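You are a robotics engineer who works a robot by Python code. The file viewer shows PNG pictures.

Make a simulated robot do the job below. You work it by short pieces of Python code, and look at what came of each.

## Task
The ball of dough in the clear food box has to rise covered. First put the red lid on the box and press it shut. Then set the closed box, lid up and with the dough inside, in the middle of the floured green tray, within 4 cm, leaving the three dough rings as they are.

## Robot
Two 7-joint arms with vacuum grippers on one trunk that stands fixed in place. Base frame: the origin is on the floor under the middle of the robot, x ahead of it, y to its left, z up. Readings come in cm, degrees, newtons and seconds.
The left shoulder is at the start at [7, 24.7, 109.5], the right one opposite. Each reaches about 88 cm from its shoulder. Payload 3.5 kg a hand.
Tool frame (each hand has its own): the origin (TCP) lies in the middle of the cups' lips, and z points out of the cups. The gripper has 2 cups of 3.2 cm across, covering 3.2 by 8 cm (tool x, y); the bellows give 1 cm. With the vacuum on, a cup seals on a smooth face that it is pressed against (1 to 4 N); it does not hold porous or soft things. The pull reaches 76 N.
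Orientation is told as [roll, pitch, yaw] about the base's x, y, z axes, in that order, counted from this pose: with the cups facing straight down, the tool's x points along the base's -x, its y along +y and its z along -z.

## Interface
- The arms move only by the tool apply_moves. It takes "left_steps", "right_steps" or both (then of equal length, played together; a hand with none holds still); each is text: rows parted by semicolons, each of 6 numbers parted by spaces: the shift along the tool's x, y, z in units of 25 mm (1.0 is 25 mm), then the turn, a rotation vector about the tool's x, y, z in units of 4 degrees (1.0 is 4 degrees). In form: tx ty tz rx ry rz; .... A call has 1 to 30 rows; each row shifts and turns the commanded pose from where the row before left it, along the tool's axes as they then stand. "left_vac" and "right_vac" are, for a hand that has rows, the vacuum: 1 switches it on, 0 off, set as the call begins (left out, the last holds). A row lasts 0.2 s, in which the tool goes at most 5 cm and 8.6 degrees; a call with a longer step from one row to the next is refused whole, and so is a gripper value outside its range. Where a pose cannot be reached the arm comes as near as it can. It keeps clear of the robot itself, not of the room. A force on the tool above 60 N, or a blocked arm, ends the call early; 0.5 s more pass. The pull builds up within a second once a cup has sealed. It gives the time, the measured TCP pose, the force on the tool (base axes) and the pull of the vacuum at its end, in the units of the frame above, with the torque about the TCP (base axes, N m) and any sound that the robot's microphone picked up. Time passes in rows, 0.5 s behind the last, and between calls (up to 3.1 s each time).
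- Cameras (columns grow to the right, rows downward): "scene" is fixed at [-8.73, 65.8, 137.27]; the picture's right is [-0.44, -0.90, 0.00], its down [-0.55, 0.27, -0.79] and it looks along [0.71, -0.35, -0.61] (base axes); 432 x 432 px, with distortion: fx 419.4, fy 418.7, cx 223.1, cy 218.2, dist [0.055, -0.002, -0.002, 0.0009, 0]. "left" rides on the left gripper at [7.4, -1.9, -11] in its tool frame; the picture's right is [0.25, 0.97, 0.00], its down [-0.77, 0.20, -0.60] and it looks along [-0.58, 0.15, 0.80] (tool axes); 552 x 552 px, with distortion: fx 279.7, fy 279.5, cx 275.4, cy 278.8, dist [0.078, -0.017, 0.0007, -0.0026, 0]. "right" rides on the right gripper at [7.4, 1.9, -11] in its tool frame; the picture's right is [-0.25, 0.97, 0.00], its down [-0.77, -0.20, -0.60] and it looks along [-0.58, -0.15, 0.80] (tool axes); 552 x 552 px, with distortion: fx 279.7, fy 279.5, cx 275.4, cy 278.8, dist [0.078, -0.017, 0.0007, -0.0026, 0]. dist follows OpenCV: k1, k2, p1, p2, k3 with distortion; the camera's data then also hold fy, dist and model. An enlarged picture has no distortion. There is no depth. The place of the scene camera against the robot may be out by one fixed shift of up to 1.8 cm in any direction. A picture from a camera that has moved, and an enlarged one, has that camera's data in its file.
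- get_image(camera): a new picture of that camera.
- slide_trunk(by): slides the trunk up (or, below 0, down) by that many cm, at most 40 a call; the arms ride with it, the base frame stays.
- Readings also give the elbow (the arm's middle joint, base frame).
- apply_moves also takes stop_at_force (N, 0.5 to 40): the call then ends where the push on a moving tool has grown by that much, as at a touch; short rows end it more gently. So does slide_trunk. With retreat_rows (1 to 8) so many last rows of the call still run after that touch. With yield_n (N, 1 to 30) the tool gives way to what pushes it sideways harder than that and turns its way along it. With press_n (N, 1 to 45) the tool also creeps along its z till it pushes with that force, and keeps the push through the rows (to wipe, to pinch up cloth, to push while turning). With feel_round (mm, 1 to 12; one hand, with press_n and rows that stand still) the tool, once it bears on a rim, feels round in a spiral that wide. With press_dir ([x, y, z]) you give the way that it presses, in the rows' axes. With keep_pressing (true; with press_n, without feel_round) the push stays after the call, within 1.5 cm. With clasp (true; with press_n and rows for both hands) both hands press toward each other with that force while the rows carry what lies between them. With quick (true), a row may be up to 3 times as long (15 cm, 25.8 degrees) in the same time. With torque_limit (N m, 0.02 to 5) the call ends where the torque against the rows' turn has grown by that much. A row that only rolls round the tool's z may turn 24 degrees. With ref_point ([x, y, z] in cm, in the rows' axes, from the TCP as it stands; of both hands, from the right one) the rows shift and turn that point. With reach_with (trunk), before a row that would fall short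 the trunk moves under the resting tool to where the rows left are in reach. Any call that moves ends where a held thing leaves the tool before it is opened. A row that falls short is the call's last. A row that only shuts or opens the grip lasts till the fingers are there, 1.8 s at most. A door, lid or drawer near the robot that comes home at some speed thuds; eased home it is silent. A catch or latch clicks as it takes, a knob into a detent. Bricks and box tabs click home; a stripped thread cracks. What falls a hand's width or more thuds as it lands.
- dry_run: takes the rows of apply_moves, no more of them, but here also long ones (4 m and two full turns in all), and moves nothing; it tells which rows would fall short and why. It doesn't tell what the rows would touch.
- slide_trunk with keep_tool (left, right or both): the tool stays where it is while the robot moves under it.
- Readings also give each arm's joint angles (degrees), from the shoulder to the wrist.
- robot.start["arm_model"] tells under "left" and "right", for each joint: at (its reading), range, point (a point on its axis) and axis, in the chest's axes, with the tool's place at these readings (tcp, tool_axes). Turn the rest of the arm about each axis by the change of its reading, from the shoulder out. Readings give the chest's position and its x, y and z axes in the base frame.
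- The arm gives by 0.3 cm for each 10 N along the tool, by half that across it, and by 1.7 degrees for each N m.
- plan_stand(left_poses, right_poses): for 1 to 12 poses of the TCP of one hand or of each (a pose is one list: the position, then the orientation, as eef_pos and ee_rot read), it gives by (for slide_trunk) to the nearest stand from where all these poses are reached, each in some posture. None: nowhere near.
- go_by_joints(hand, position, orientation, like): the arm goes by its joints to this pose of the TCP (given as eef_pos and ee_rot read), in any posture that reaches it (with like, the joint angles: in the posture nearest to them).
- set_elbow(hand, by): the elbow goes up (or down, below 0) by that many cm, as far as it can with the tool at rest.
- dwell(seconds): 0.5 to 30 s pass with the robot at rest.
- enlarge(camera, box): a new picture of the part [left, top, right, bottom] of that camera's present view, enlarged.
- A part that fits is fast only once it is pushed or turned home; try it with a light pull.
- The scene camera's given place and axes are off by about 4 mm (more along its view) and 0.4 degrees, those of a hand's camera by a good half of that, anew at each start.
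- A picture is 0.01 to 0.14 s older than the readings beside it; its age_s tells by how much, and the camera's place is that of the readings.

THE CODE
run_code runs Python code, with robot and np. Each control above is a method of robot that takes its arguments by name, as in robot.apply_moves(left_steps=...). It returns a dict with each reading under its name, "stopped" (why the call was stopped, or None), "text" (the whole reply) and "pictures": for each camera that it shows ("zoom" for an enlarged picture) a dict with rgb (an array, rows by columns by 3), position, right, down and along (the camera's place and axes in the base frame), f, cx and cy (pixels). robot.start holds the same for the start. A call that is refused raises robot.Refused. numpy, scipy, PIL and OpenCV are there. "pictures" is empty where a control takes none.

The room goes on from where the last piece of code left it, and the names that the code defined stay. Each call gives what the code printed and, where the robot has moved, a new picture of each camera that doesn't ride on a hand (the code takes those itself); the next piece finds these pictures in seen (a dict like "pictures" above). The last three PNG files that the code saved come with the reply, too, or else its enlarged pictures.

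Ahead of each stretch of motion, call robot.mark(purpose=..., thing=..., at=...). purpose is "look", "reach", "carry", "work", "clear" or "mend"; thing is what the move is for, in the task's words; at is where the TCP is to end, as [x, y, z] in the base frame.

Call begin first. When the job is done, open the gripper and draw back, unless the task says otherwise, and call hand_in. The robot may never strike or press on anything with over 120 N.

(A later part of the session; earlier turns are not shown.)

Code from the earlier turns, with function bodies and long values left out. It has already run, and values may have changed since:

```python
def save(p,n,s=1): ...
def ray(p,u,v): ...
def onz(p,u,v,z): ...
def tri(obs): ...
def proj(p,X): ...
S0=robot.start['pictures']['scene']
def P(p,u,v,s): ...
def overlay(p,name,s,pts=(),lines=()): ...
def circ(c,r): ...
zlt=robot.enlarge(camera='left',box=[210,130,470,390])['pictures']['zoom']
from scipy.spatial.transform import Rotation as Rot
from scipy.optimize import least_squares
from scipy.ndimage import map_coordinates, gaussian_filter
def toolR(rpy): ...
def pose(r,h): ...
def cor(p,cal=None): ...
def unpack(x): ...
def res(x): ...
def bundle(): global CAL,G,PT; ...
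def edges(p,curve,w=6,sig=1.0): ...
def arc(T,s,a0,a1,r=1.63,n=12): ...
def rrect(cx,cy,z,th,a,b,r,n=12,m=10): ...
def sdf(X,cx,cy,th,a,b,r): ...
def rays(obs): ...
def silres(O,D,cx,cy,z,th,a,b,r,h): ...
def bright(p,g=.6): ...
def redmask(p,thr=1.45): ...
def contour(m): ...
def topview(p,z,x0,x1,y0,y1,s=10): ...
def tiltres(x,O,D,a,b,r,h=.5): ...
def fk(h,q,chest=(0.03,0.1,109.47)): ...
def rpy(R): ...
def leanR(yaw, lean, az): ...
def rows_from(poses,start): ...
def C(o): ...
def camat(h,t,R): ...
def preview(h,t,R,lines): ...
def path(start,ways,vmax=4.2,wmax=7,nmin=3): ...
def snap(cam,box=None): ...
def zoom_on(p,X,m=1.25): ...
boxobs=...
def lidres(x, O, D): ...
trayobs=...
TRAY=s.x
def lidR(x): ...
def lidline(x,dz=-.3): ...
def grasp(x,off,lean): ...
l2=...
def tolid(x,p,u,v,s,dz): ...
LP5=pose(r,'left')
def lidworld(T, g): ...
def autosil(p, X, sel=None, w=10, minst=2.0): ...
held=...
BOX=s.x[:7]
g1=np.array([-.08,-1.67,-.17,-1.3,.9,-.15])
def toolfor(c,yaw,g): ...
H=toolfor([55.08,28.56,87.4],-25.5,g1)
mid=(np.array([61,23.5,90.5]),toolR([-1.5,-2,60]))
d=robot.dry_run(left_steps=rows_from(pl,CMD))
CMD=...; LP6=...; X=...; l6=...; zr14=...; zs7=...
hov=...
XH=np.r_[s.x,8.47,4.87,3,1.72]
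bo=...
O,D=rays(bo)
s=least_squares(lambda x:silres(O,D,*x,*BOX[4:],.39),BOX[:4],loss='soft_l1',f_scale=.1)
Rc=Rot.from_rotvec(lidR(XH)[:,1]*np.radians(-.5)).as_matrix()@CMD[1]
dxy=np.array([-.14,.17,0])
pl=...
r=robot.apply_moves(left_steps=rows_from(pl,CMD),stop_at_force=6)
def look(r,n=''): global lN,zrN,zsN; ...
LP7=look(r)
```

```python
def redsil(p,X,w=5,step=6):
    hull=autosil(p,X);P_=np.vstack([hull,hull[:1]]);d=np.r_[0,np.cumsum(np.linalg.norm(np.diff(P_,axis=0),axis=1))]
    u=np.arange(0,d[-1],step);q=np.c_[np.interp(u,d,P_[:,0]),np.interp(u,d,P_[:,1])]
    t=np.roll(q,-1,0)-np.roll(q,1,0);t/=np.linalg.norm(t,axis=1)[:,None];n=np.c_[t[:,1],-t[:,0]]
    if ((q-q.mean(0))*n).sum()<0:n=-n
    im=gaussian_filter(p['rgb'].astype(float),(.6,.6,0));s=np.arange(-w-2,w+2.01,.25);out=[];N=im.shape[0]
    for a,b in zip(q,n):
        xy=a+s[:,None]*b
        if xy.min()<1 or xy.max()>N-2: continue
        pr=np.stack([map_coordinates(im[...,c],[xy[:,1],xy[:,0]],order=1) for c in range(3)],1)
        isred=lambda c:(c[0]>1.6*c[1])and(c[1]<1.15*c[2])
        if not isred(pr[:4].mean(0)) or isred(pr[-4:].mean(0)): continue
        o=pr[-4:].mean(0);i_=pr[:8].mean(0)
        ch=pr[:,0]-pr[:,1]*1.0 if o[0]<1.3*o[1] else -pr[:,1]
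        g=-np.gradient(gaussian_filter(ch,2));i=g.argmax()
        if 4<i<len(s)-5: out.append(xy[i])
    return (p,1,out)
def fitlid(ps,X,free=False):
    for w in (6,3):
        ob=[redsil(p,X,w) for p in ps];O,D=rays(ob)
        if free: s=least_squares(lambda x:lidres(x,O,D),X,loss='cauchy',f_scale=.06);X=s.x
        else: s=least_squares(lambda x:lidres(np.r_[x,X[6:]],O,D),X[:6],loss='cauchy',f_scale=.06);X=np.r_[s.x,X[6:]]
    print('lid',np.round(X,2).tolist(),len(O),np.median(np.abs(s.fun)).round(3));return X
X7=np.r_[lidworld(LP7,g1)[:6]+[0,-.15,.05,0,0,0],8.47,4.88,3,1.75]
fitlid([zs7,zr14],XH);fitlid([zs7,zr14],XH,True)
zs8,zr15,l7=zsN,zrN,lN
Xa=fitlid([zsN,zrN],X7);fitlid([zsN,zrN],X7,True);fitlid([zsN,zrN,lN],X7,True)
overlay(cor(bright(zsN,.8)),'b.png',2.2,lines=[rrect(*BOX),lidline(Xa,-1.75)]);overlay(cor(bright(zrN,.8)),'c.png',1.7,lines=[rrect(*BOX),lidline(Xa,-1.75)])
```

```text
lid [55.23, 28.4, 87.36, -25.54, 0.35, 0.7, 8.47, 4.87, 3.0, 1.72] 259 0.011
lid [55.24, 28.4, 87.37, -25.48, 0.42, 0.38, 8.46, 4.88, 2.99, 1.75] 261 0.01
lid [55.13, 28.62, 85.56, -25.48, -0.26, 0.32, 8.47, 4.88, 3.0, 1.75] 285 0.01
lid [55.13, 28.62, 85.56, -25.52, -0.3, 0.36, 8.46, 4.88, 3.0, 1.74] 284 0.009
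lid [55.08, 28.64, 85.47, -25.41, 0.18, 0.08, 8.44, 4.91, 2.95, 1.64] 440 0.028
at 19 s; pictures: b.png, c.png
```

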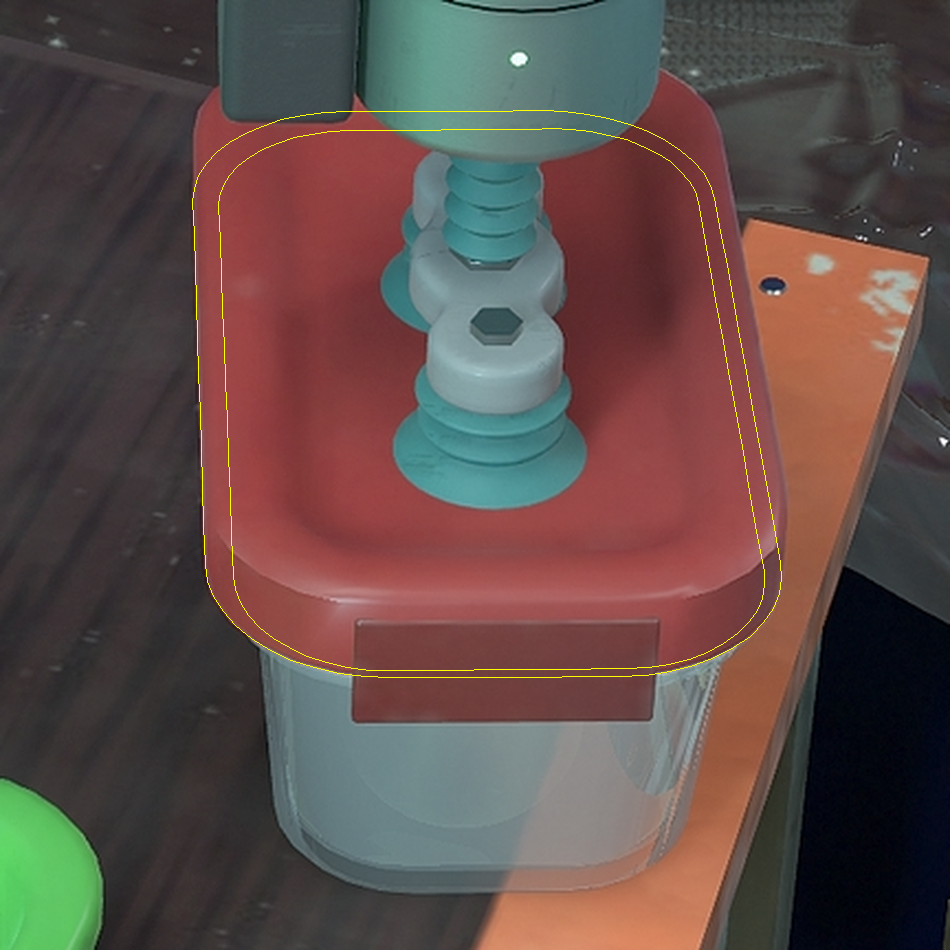

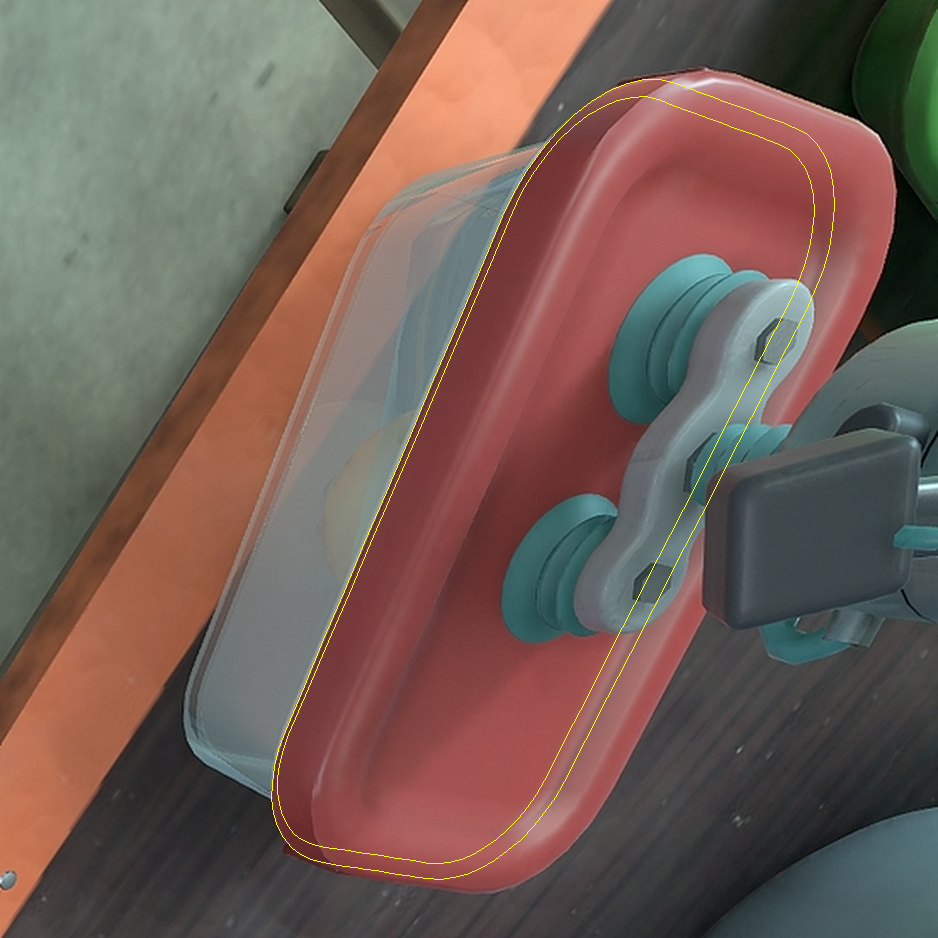

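```python
robot.mark(purpose='work',thing='red lid',at=[53.5,29.3,84.0])
dn=(LP7[1].T@[0,0,-1]).round(4).tolist()
r=robot.apply_moves(left_steps='0.032 0 0 0 0 0; '+'; '.join(['0 0 0 0 0 0']*9),press_n=25,press_dir=dn);print(r['text'])
LP8=look(r)
Xb=fitlid([zsN,zrN],np.r_[lidworld(LP8,g1)[:6]+[0,-.1,.07,0,0,0],8.46,4.88,3,1.75])
```

```text
t: 21.1
left_eef_pos: [53.6, 29.37, 84.45]
left_ee_rot: [-0.9, -0.3, 64.2]
left_force: [2.8, 0.0, 21.5]
left_mean force: [3.67, 1.61, 19.87]
left_moment: [-0.19, 0.83, 0.0]
left_pull: 75.5
left_joint angles: [130.6, -7.2, -18.4, 104.6, -21.0, -25.8, 67.0]
left_elbow: [35.94, 20.84, 130.35]
right_eef_pos: [47.97, -6.28, 110.09]
right_ee_rot: [15.3, 0.0, 0.0]
right_force: [-0.2, 0.2, 0.6]
right_mean force: [0.09, 0.11, -0.05]
right_moment: [0.05, 0.03, -0.03]
right_pull: 0.0
right_joint angles: [136.4, 22.2, 71.8, 100.0, 63.9, -44.5, -3.0]
right_elbow: [31.11, -35.23, 133.24]
left joints allow a turn about the tool's z of: [130.0, -120.0]
trunk travel left (down, up): [-59.0, 25.0]
chest position: [-0.11, -0.13, 109.47]
chest axes: [[1.0, 0.0, 0.0016], [0.0, 1.0, 0.0013], [-0.0016, -0.0013, 1.0]]
lid by hand [ 55.14  28.72  84.65 -25.66   0.4   -0.6 ]
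lid [55.01, 28.58, 84.99, -25.57, 3.08, -0.86, 8.46, 4.88, 3.0, 1.75] 276 0.014
at 21 s; pictures: scene, a.png, b.png, c.png
```

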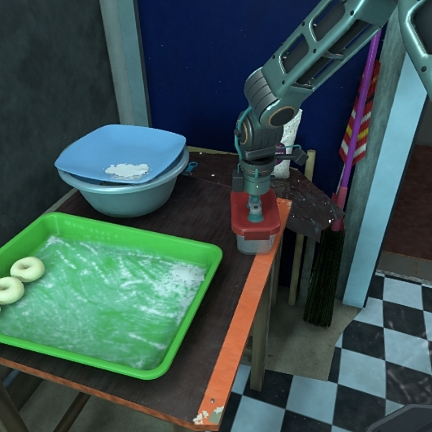

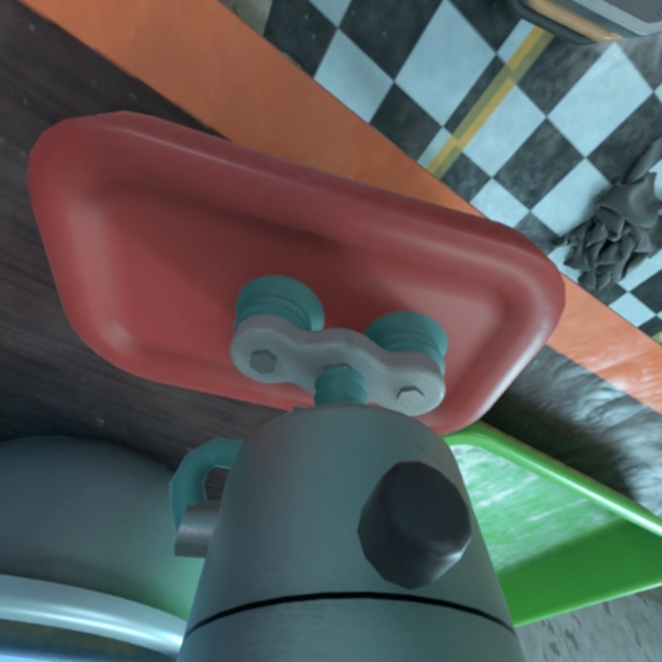

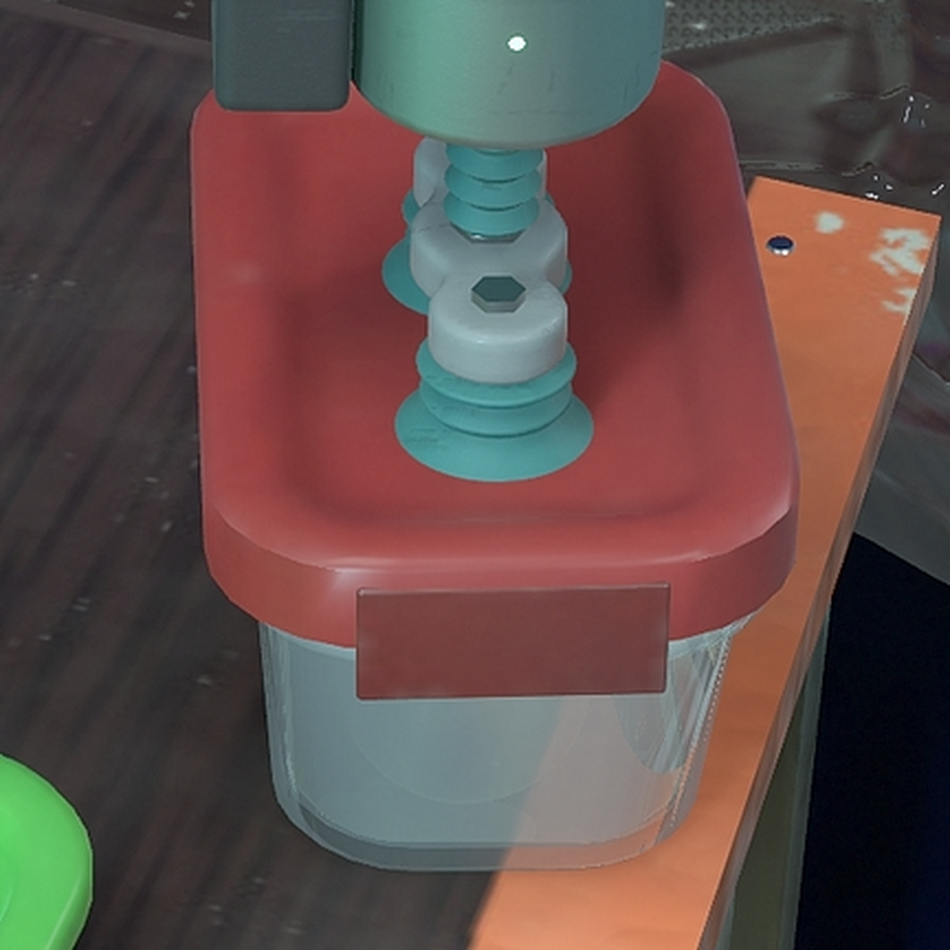

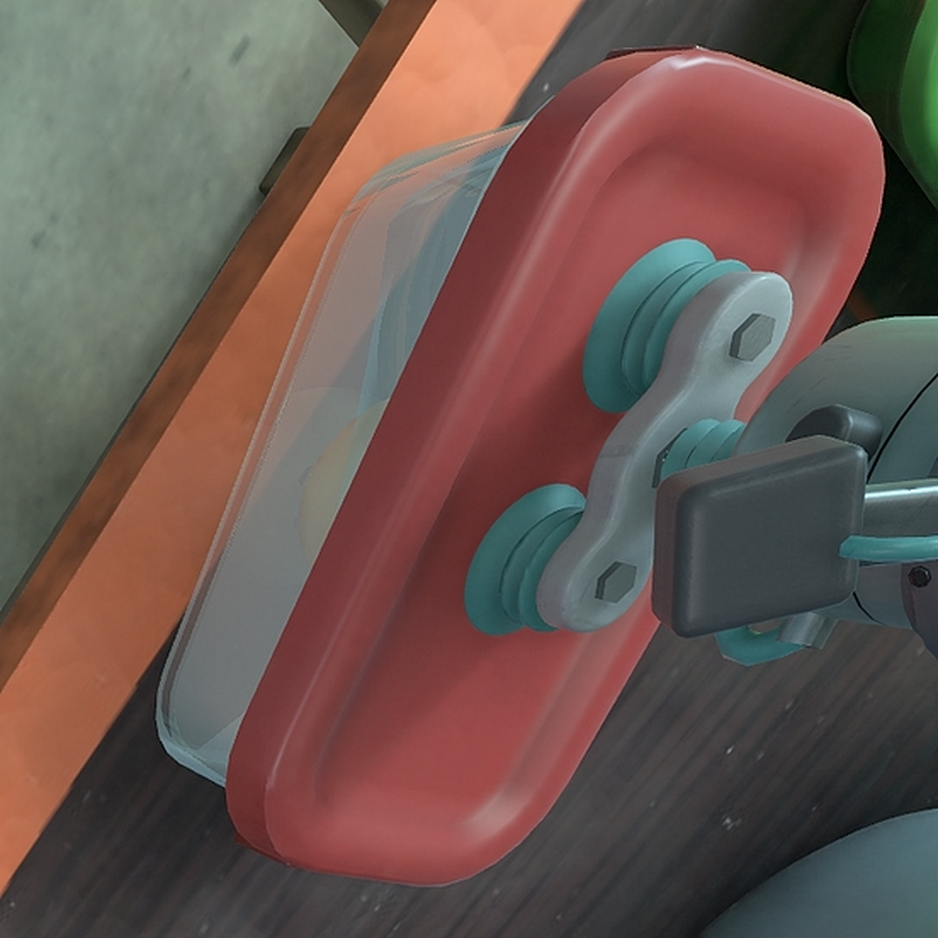

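```python
dn=(LP8[1].T@[0,0,-1]).round(4).tolist()
st=LP8[1].T@np.array([-.98,-.12,0])*.05/2.5
row='%.4f %.4f %.4f 0 0 0'%tuple(st);Z='0 0 0 0 0 0'
r=robot.apply_moves(left_steps='; '.join([Z]+[row]*4+[Z]*2),press_n=7,press_dir=dn);print(r['text'])
LP9=look(r)
Xb=fitlid([zsN,zrN],np.r_[lidworld(LP9,g1)[:6]+[0,-.1,.15,0,0,0],8.46,4.88,3,1.75])
```

```text
t: 22.7
left_eef_pos: [53.2, 29.17, 84.38]
left_ee_rot: [-2.0, -1.0, 64.3]
left_force: [0.6, -0.1, 2.3]
left_mean force: [1.3, -0.14, 2.42]
left_moment: [-0.03, -0.06, 0.04]
left_pull: 75.4
left_joint angles: [131.2, -7.6, -18.3, 106.6, -20.7, -23.3, 66.7]
left_elbow: [35.43, 21.0, 130.6]
right_eef_pos: [48.04, -6.19, 109.95]
right_ee_rot: [15.3, 0.1, 0.0]
right_force: [0.1, 0.3, -0.2]
right_mean force: [0.33, 0.22, 0.15]
right_moment: [-0.01, 0.02, 0.04]
right_pull: 0.1
right_joint angles: [136.4, 22.2, 71.8, 100.0, 64.0, -44.6, -3.0]
right_elbow: [31.4, -35.34, 133.49]
left joints allow a turn about the tool's z of: [130.0, -120.0]
trunk travel left (down, up): [-59.0, 25.0]
chest position: [-0.04, 0.0, 109.39]
chest axes: [[1.0, 0.0001, 0.0001], [-0.0001, 1.0, 0.0003], [-0.0001, -0.0003, 1.0]]
lid by hand [ 54.73  28.52  84.61 -25.57  -0.7    0.1 ]
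lid [54.71, 28.53, 85.02, -25.43, 1.94, -0.06, 8.46, 4.88, 3.0, 1.75] 276 0.01
at 23 s; pictures: scene, a.png, b.png, c.png
```

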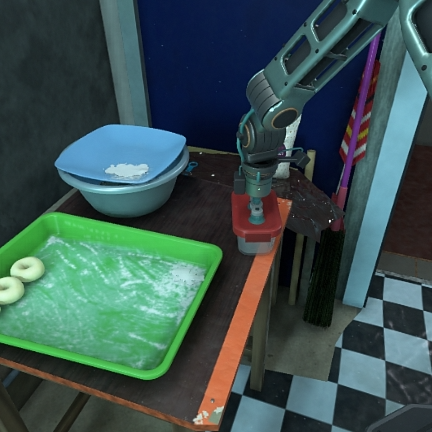

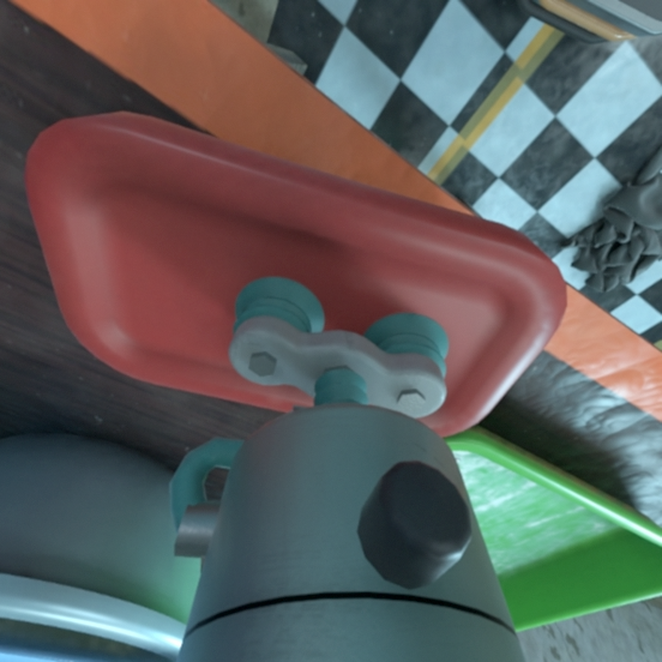

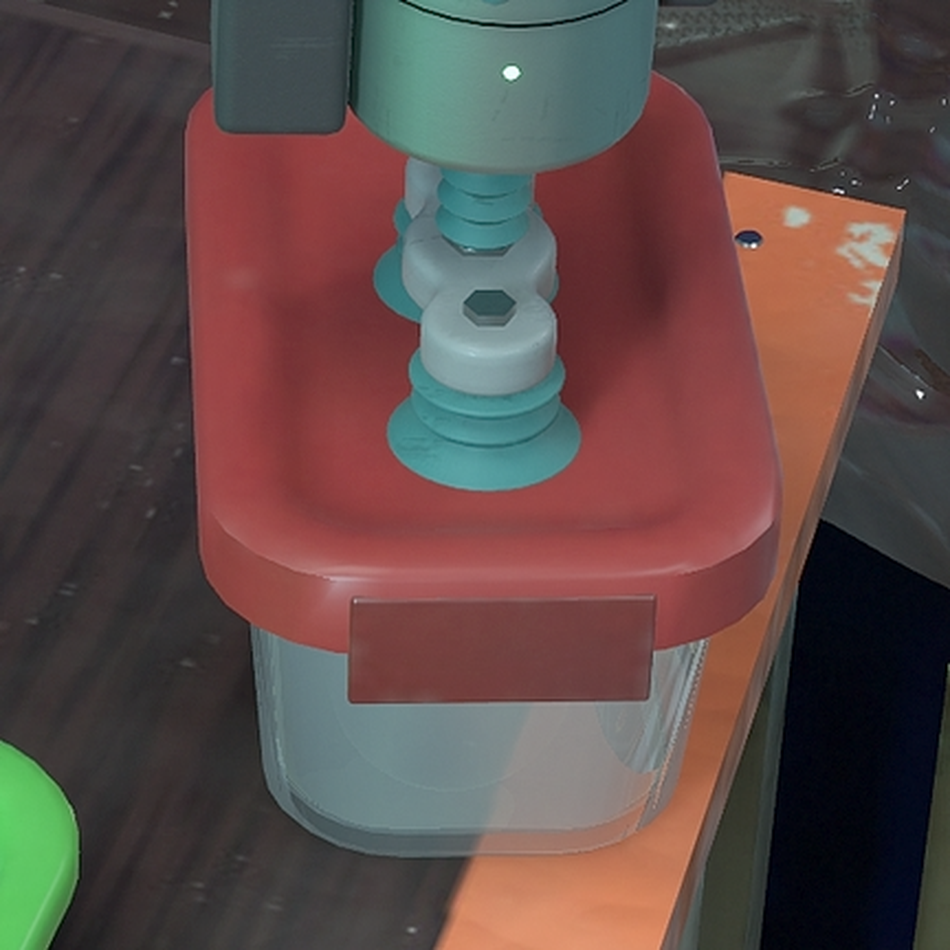

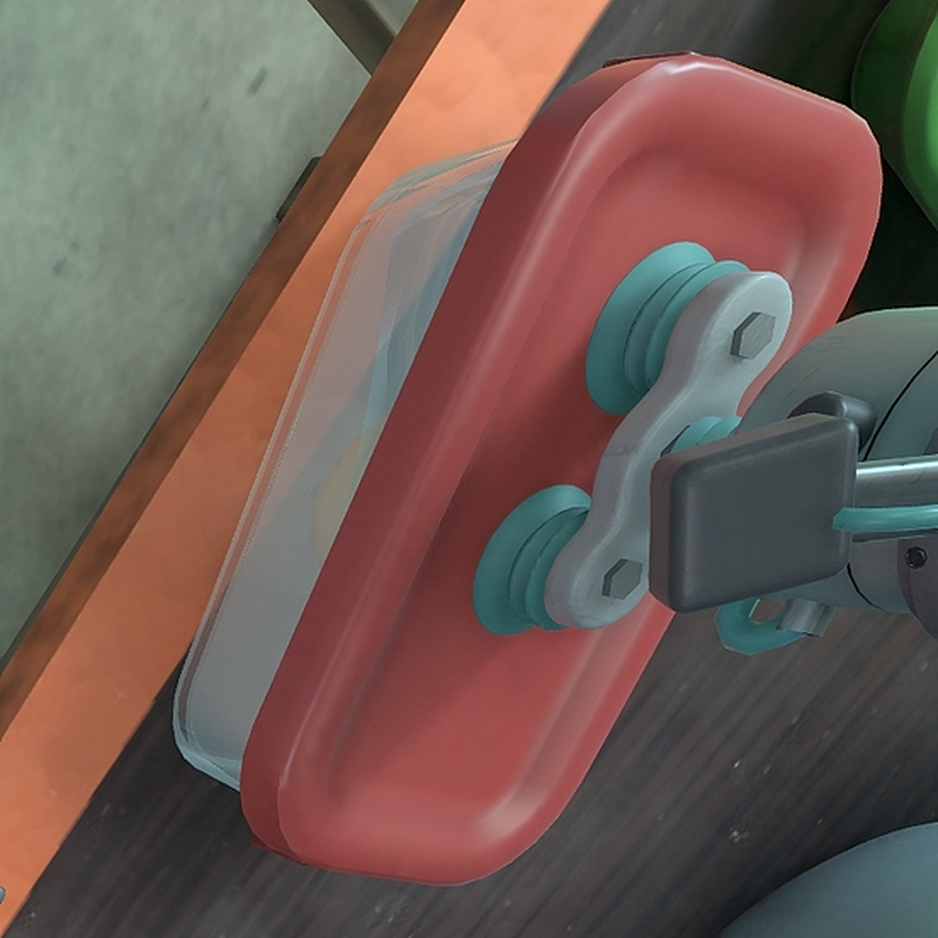

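```python
dn=(LP9[1].T@[0,0,-1]).round(4).tolist()
r=robot.apply_moves(left_steps='; '.join([Z]*12),press_n=35,press_dir=dn);print(r['text'])
LP10=look(r)
Xb=fitlid([zsN,zrN],np.r_[lidworld(LP10,g1)[:6]+[0,-.1,.5,0,0,0],8.46,4.88,3,1.75])
```

```text
t: 25.3
left_eef_pos: [53.27, 29.3, 83.4]
left_ee_rot: [-3.0, -1.1, 64.4]
left_force: [-0.5, 2.4, 30.6]
left_mean force: [-1.01, 1.64, 26.71]
left_moment: [-0.26, -0.29, 0.02]
left_pull: 75.6
left_joint angles: [129.7, -7.0, -18.1, 106.3, -20.3, -21.2, 66.3]
left_elbow: [36.45, 21.42, 129.82]
right_eef_pos: [47.8, -6.33, 110.14]
right_ee_rot: [15.3, -0.2, 0.0]
right_force: [-0.2, 0.3, 0.8]
right_mean force: [0.03, 0.06, -0.04]
right_moment: [0.01, -0.02, 0.01]
right_pull: 0.1
right_joint angles: [136.4, 22.2, 71.8, 100.0, 63.9, -44.5, -3.0]
right_elbow: [31.21, -35.37, 133.56]
left joints allow a turn about the tool's z of: [140.0, -120.0]
trunk travel left (down, up): [-59.0, 25.0]
chest position: [-0.35, -0.27, 109.39]
chest axes: [[1.0, 0.0, 0.0032], [0.0, 1.0, 0.0017], [-0.0032, -0.0017, 1.0]]
heard: snap
lid by hand [ 54.8   28.65  83.66 -25.49  -1.7    0.19]
lid [54.82, 28.48, 84.55, -25.54, -0.65, 0.42, 8.46, 4.88, 3.0, 1.75] 273 0.016
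at 25 s; pictures: scene, a.png, b.png, c.png
```

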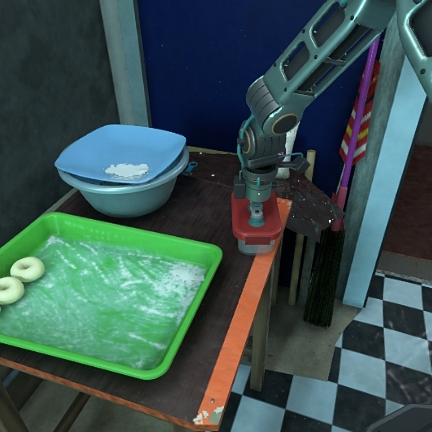

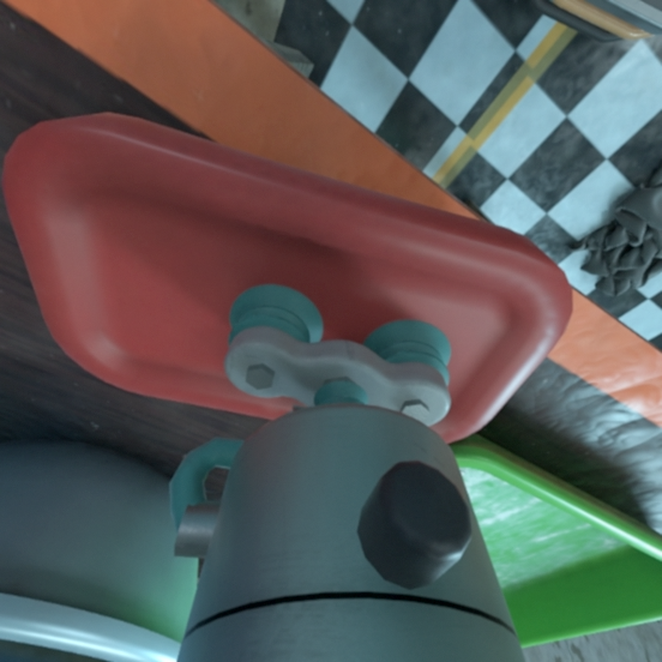

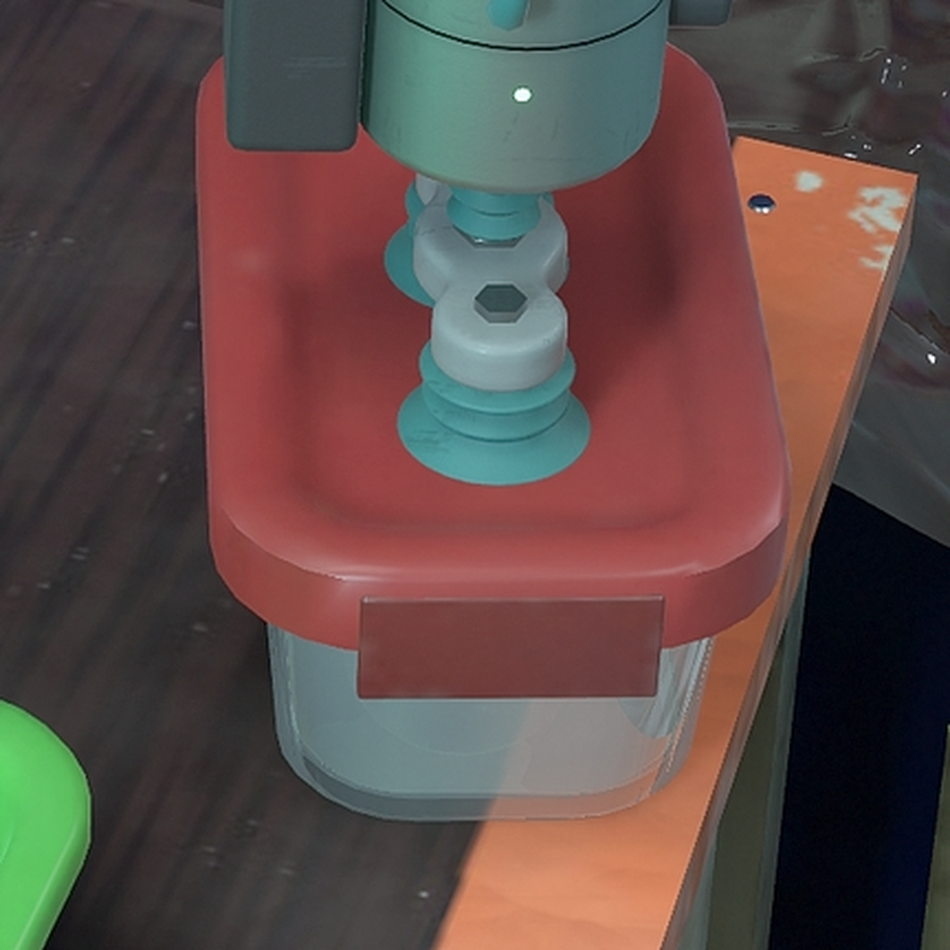

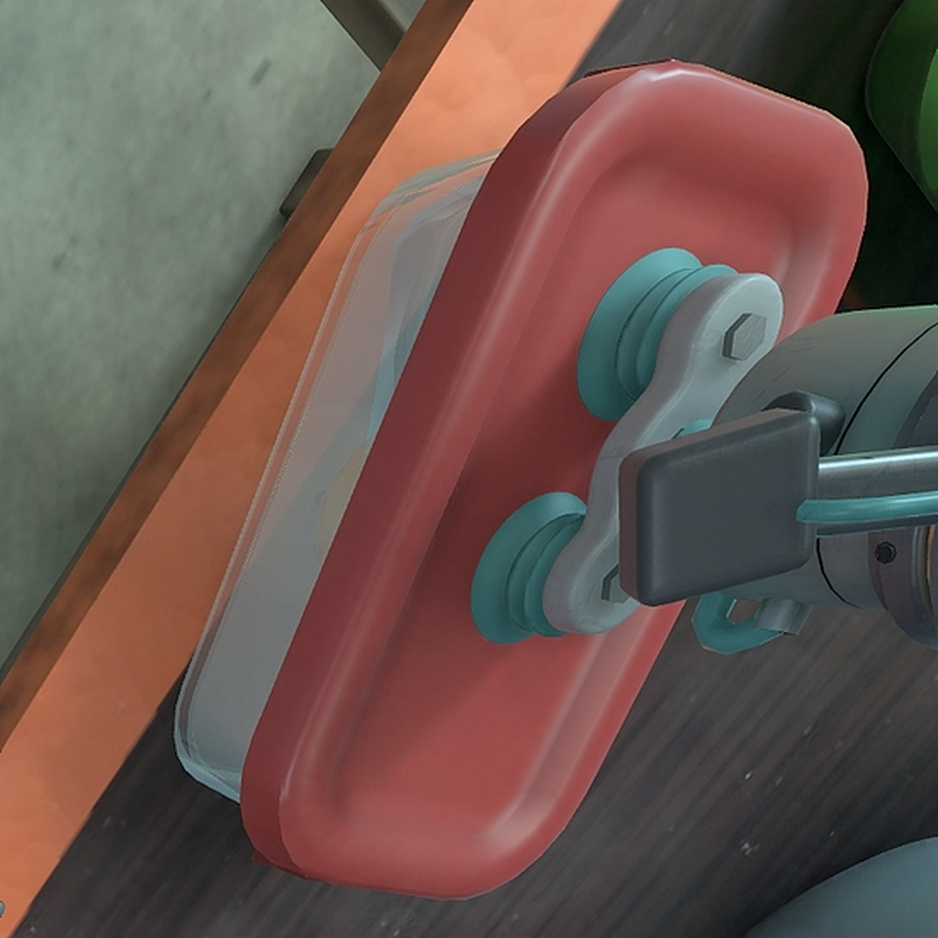

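```python
trayobs2=trayobs+[(l6,1.7,[(680,568),(810,636),(930,703),(720,843),(830,808),(930,773)])]
O,D=rays(trayobs2)
s=least_squares(lambda x:silres(O,D,*x,0.6),TRAY,loss='soft_l1',f_scale=.3);TRAY=s.x;print('tray',TRAY.round(2),s.fun.round(1))
bowl=[(S0,2.3,[(134,395),(150,420),(200,442),(260,448),(320,443),(380,420),(420,388),(434,355)]),(l6,1.7,[(5,716),(100,718),(200,732),(265,750)]),(l2,1.7,[(660,660),(750,667),(850,698),(920,745)])]
O,D=rays(bowl)
s=least_squares(lambda x:silres(O,D,x[0],x[1],x[2],0,x[3],x[3],x[3],.5),[83,50,88,16]);BW=s.x;print('bowl',BW.round(1),s.fun.round(1))
print('plate corner',onz(*C([P(S0,325,422,2.3)])[0],BW[2]+1.5).round(1),onz(*C([P(S0,127,378,2.3)])[0],BW[2]+1.5).round(1))
rings=[onz(*C([P(zlt,u,v,1.7)])[0],79.8).round(1) for u,v in ((553,738),(648,703),(755,670))];print(rings)
goal=rrect(TRAY[0],TRAY[1],78.2,-25.5,7.5,4,2)
overlay(cor(snap('scene')),'a.png',2.3,lines=[rrect(*TRAY),circ(BW[:3],BW[3]),goal],pts=rings)
```

```text
tray [51.97 63.82 82.48 47.02 20.76 15.37  3.07] [-0.1 -0.9  0.  -0.1 -0.3 -0.  -0.1 -0.3 -0.4  0.   0.   0.1  0.  -0.2
 -0.3 -0.4 -0.2 -0.   0.4  1.1  0.2 -0.2  0.1  0.2  0.2  0.2  0.2  0.2
  0.   0.1 -0.5  0.1  0.4  0.5  0.1  0.1 -0.3  0.1  0.1 -0.4]
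bowl [80.1 48.8 88.5 14.2] [ 0.5  0.1 -0.4 -0.6 -0.4 -0.7 -0.4  0.5 -1.   0.1  1.2  1.8 -0.4 -0.1
 -0.2  0.2]
plate corner [66.4 49.  90. ] [82.2 63.5 90. ]
[array([62.1, 73.5, 79.8]), array([58.2, 77.4, 79.8]), array([54.4, 81.7, 79.8])]
at 25 s; pictures: a.png
```

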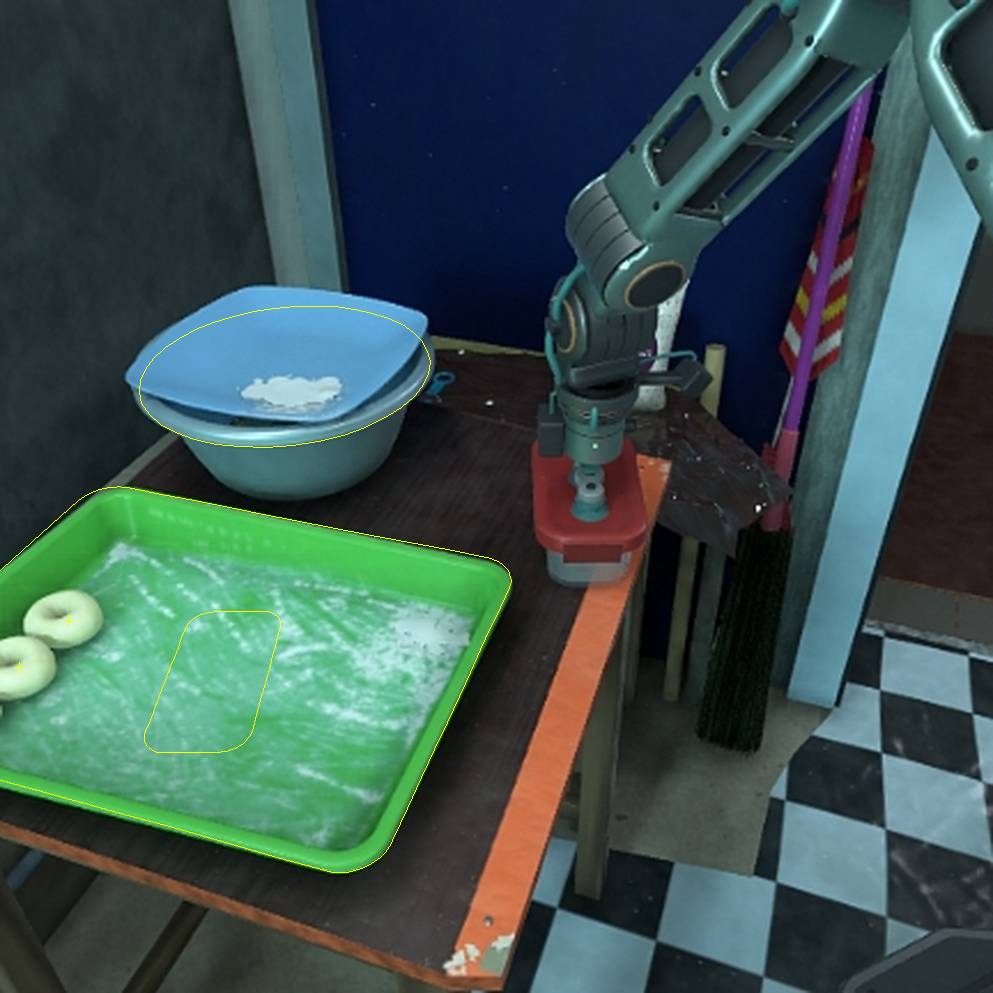

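```python
robot.mark(purpose='carry',thing='closed box',at=[50.4,64.5,84.6])
CMD=(np.array([53.25,29.22,82.5]),toolR([-1.9,-.9,64.3]))
pl=[(CMD[0]+[0,0,dz],CMD[1]) for dz in (.4,.9,1.4,1.9,2.4,3.0,3.8,4.6)]
r=robot.apply_moves(left_steps=rows_from(pl,CMD));print(r['text'])
LP11=look(r)
Xb=fitlid([zsN,zrN],np.r_[lidworld(LP11,g1)[:6]+[0,-.1,.05,0,0,0],8.46,4.88,3,1.75])
```

```text
t: 27.3
left_eef_pos: [53.23, 29.14, 86.54]
left_ee_rot: [-1.7, -0.6, 64.3]
left_force: [0.3, 0.3, -1.1]
left_moment: [0.04, 0.15, -0.01]
left_pull: 75.8
left_joint angles: [134.1, -7.4, -18.1, 106.8, -20.6, -26.3, 66.7]
left_elbow: [34.51, 21.11, 132.03]
right_eef_pos: [48.1, -6.0, 109.97]
right_ee_rot: [15.2, 0.0, 0.0]
right_force: [-0.2, 0.5, 0.4]
right_moment: [-0.04, 0.02, -0.04]
right_pull: 0.0
right_joint angles: [136.4, 22.2, 71.8, 100.0, 63.9, -44.6, -3.1]
right_elbow: [31.23, -35.3, 133.57]
left joints allow a turn about the tool's z of: [120.0, -120.0]
trunk travel left (down, up): [-59.0, 25.0]
chest position: [-0.02, -0.11, 109.36]
chest axes: [[1.0, 0.0, 0.0001], [0.0, 1.0, 0.0003], [-0.0001, -0.0003, 1.0]]
lid by hand [ 54.76  28.49  86.76 -25.56  -0.4   -0.3 ]
lid [54.71, 28.36, 87.12, -25.4, -2.12, -0.9, 8.46, 4.88, 3.0, 1.75] 174 0.037
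at 27 s; pictures: scene, a.png, b.png, c.png
```

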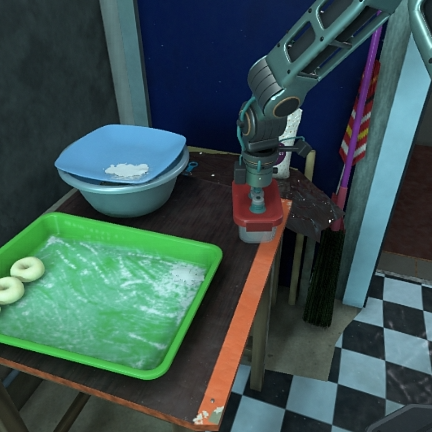

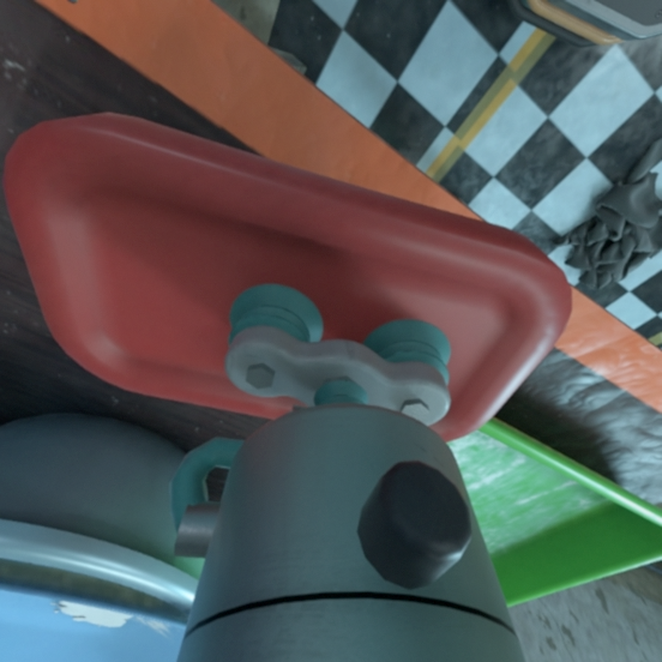

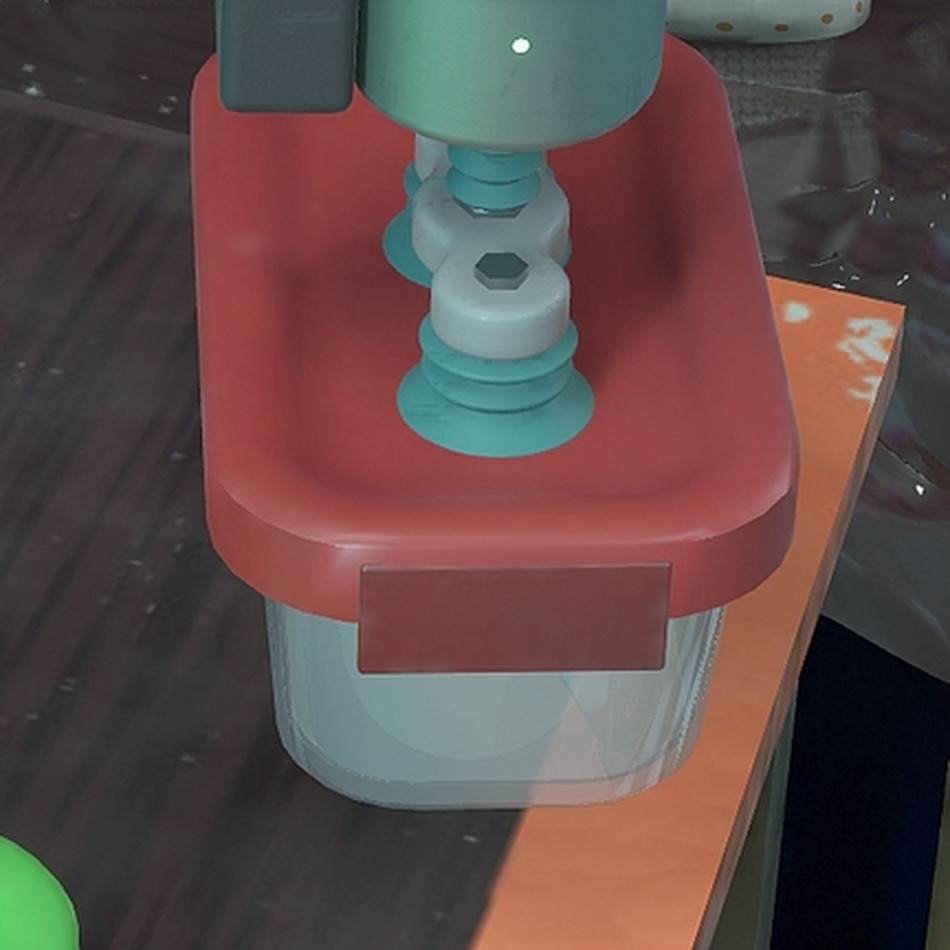

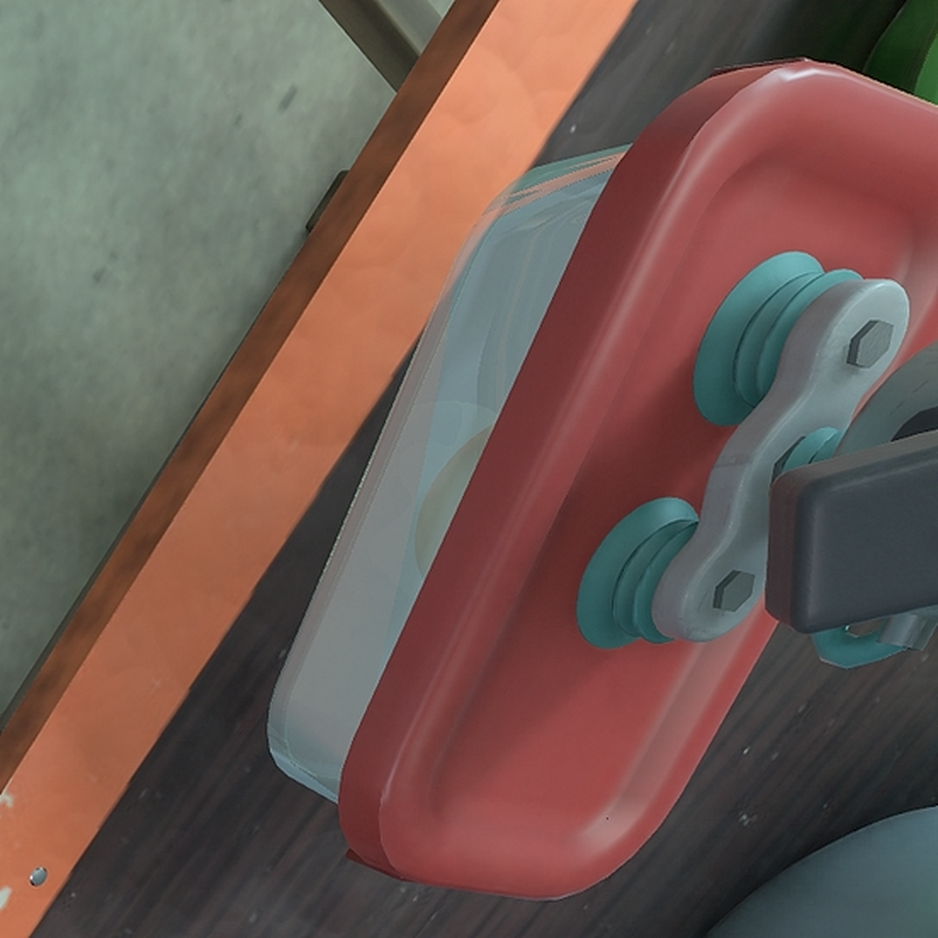

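```python
Xb=fitlid([zsN,zrN],np.r_[lidworld(LP11,g1)[:6]+[0,-.15,.9,0,1,0],8.46,4.88,3,1.75])
offs=Xb[:2]-LP11[0][:2];gxy=TRAY[:2]-offs;print(gxy)
CMD=LP11;Rk=LP11[1]
pl=path(CMD,[(np.array([53.0,31,90.3]),Rk),(np.array([51.3,39,91.8]),Rk),(np.array([50.2,52,91.6]),Rk),(np.r_[gxy[0],gxy[1]-2,89.3],Rk),(np.r_[gxy,85.4],Rk)],vmax=2.8)
d=robot.dry_run(left_steps=rows_from(pl,CMD));print(len(pl),d['text'])
if 'every row' in d['text']:
    r=robot.apply_moves(left_steps=rows_from(pl,CMD));print(r['text']);CMD=pl[-1]
    if not r['stopped'] and r['left_pull']>60:
        pl=[(CMD[0]-[0,0,dz],Rk) for dz in np.arange(.25,2.6,.25)]
        r=robot.apply_moves(left_steps=rows_from(pl,CMD),stop_at_force=5);print(r['text'])
    LP12=pose(r,'left');X=lidworld(LP12,g1)
    lN=snap('left');sN=snap('scene');zsN=zoom_on(sN,np.vstack([lidline(X),lidline(X)-[0,0,6]]),1.3)
    save(lN,'a.png',1.5);save(zsN,'b.png',2)
```

```text
lid [54.75, 28.34, 87.42, -25.34, 1.04, -0.16, 8.46, 4.88, 3.0, 1.75] 236 0.016
[50.45511333 64.6193315 ]
18 every row is in reach
t: 31.2
left_eef_pos: [50.42, 64.73, 85.38]
left_ee_rot: [-1.7, -0.6, 64.3]
left_force: [-0.7, 0.6, -1.8]
left_moment: [0.02, 0.13, -0.03]
left_pull: 75.5
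left_joint angles: [124.0, 30.5, -38.2, 72.4, -25.7, -43.7, 38.1]
left_elbow: [33.41, 44.7, 123.98]
right_eef_pos: [48.14, -5.98, 109.94]
right_ee_rot: [15.2, 0.0, 0.0]
right_force: [-0.1, -0.1, 0.1]
right_moment: [0.01, 0.01, -0.03]
right_pull: 0.1
right_joint angles: [136.3, 22.3, 71.8, 100.1, 63.9, -44.5, -3.0]
right_elbow: [31.12, -35.6, 133.67]
left joints allow a turn about the tool's z of: [250.0, -200.0]
trunk travel left (down, up): [-59.0, 25.0]
chest position: [0.12, -0.09, 109.46]
chest axes: [[1.0, 0.0, -0.0002], [0.0, 1.0, 0.0001], [0.0002, -0.0001, 1.0]]
t: 33.3
left_eef_pos: [50.51, 64.86, 84.11]
left_ee_rot: [-2.2, -0.9, 64.4]
left_force: [0.1, 0.9, -0.1]
left_moment: [-0.06, -0.02, 0.02]
left_pull: 75.4
left_joint angles: [122.6, 31.3, -37.5, 72.2, -25.5, -42.0, 37.7]
left_elbow: [32.88, 44.71, 123.44]
right_eef_pos: [48.11, -6.02, 109.94]
right_ee_rot: [15.2, 0.0, 0.0]
right_force: [0.0, 0.0, -0.2]
right_moment: [-0.02, 0.01, 0.0]
right_pull: 0.0
right_joint angles: [136.3, 22.3, 71.8, 100.1, 63.9, -44.5, -3.0]
right_elbow: [31.12, -35.6, 133.67]
left joints allow a turn about the tool's z of: [250.0, -200.0]
trunk travel left (down, up): [-59.1, 24.9]
chest position: [0.09, -0.13, 109.46]
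chest axes: [[1.0, -0.0001, 0.0001], [0.0001, 1.0, 0.0004], [-0.0001, -0.0004, 1.0]]
stopped in row 8 (left hand): the force on the tool changed by as much as was asked; the commanded pose now lies on the row's line, as far along as the tool got
at 33 s; pictures: scene, a.png, b.png
```

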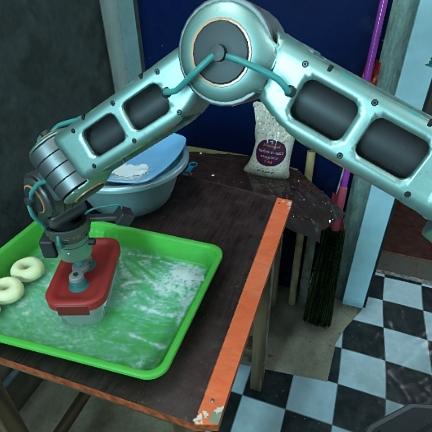

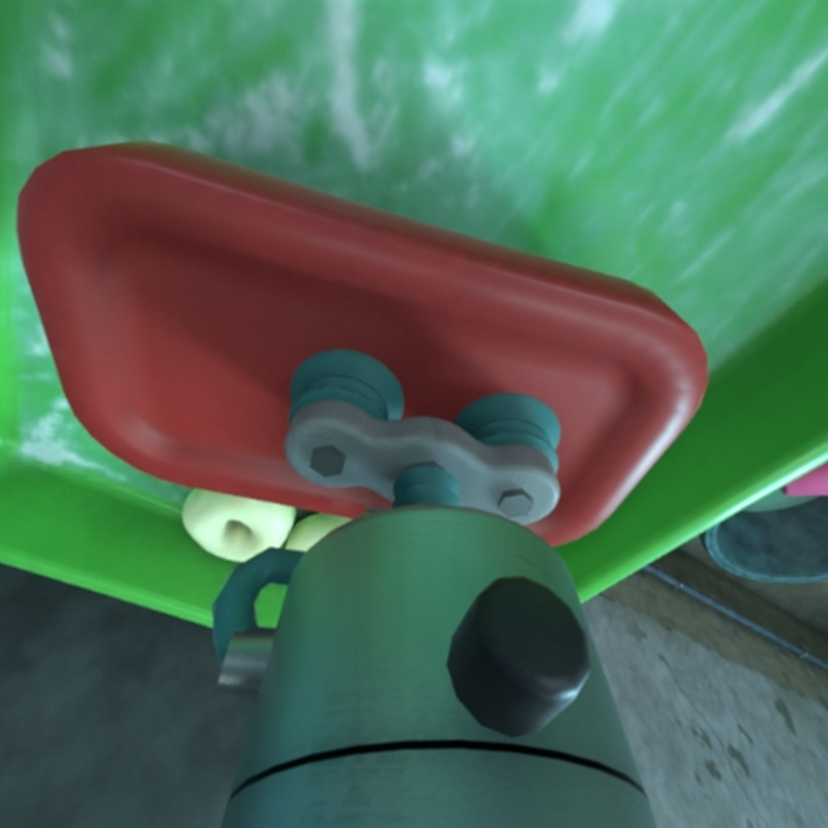

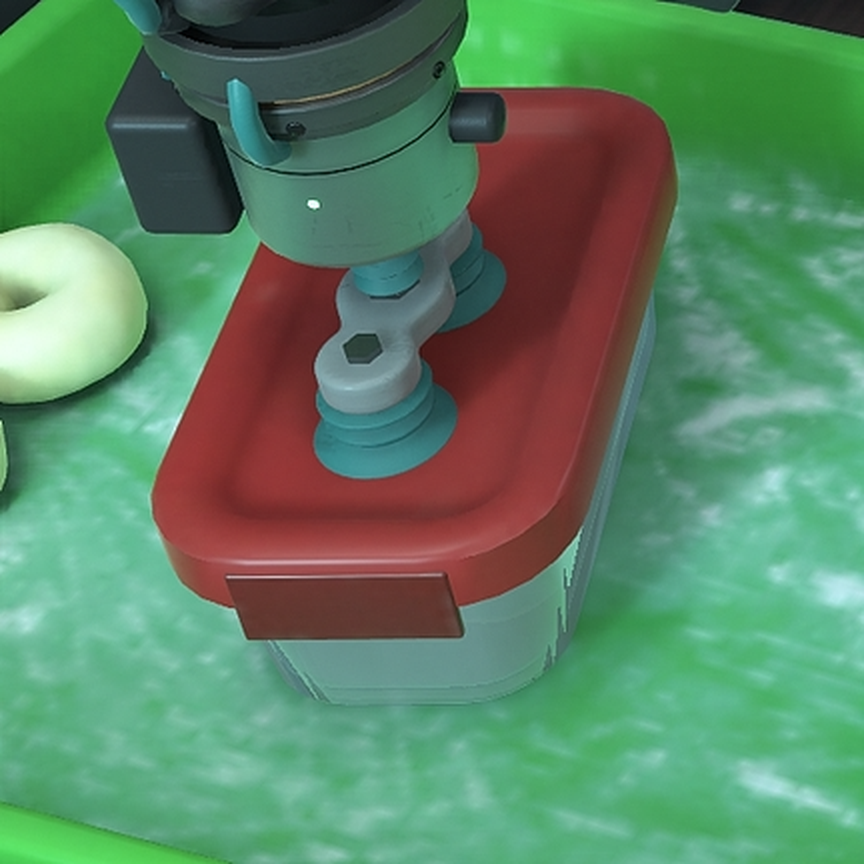

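```python
CMD=LP12;Rk=LP12[1];end=np.array([46,58,103.])
robot.mark(purpose='clear',thing='closed box',at=end.tolist())
up=[(CMD[0]+[0,0,dz],Rk) for dz in (0,0,0,0,.4,1.0,2.0,3.5)]
pl=up+[(up[-1][0]+np.r_[(end-up[-1][0])[:2]*a,(end-up[-1][0])[2]*b],Rk) for a,b in ((.04,.15),(.16,.34),(.38,.55),(.62,.74),(.83,.89),(.95,.97),(1,1))]
r=robot.apply_moves(left_steps=rows_from(pl,CMD),left_vac=0);print(r['text'])
lN=snap('left');sN=snap('scene')
X=np.r_[52.05,64.05,84.95,-25.4,0,0,8.46,4.88,3,1.75]
zsN=zoom_on(sN,np.vstack([lidline(X),lidline(X)-[0,0,6]]),1.3);zlN=zoom_on(lN,lidline(X),1.4)
Xf=fitlid([zsN,zlN],X);print('off the middle',np.linalg.norm(Xf[:2]-TRAY[:2]).round(2))
overlay(cor(lN),'a.png',1.5,lines=[rrect(*TRAY)],pts=rings);save(bright(zsN,.85),'b.png',2);overlay(cor(sN),'c.png',2.3,lines=[rrect(*TRAY)],pts=rings)
```

```text
t: 37.0
left_eef_pos: [45.91, 57.93, 102.88]
left_ee_rot: [-1.6, -0.9, 64.4]
left_force: [1.3, -0.2, -0.5]
left_moment: [0.0, -0.01, 0.03]
left_pull: 0.0
left_joint angles: [149.0, 14.7, -48.1, 91.9, -25.4, -52.5, 37.1]
left_elbow: [26.19, 36.19, 137.49]
right_eef_pos: [48.14, -5.95, 109.93]
right_ee_rot: [15.1, 0.0, 0.0]
right_force: [0.5, -0.2, 0.0]
right_moment: [0.01, -0.01, -0.02]
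right_pull: 0.2
right_joint angles: [136.3, 22.3, 71.8, 100.1, 63.9, -44.5, -3.0]
right_elbow: [31.12, -35.6, 133.67]
left joints allow a turn about the tool's z of: [230.0, -190.0]
trunk travel left (down, up): [-59.1, 24.9]
chest position: [0.12, -0.07, 109.46]
chest axes: [[1.0, 0.0, -0.0002], [0.0, 1.0, -0.0001], [0.0002, 0.0001, 1.0]]
lid [52.0, 64.13, 85.09, -25.57, -0.52, -0.14, 8.46, 4.88, 3.0, 1.75] 120 0.021
off the middle 0.31
at 37 s; pictures: scene, a.png, b.png, c.png
```

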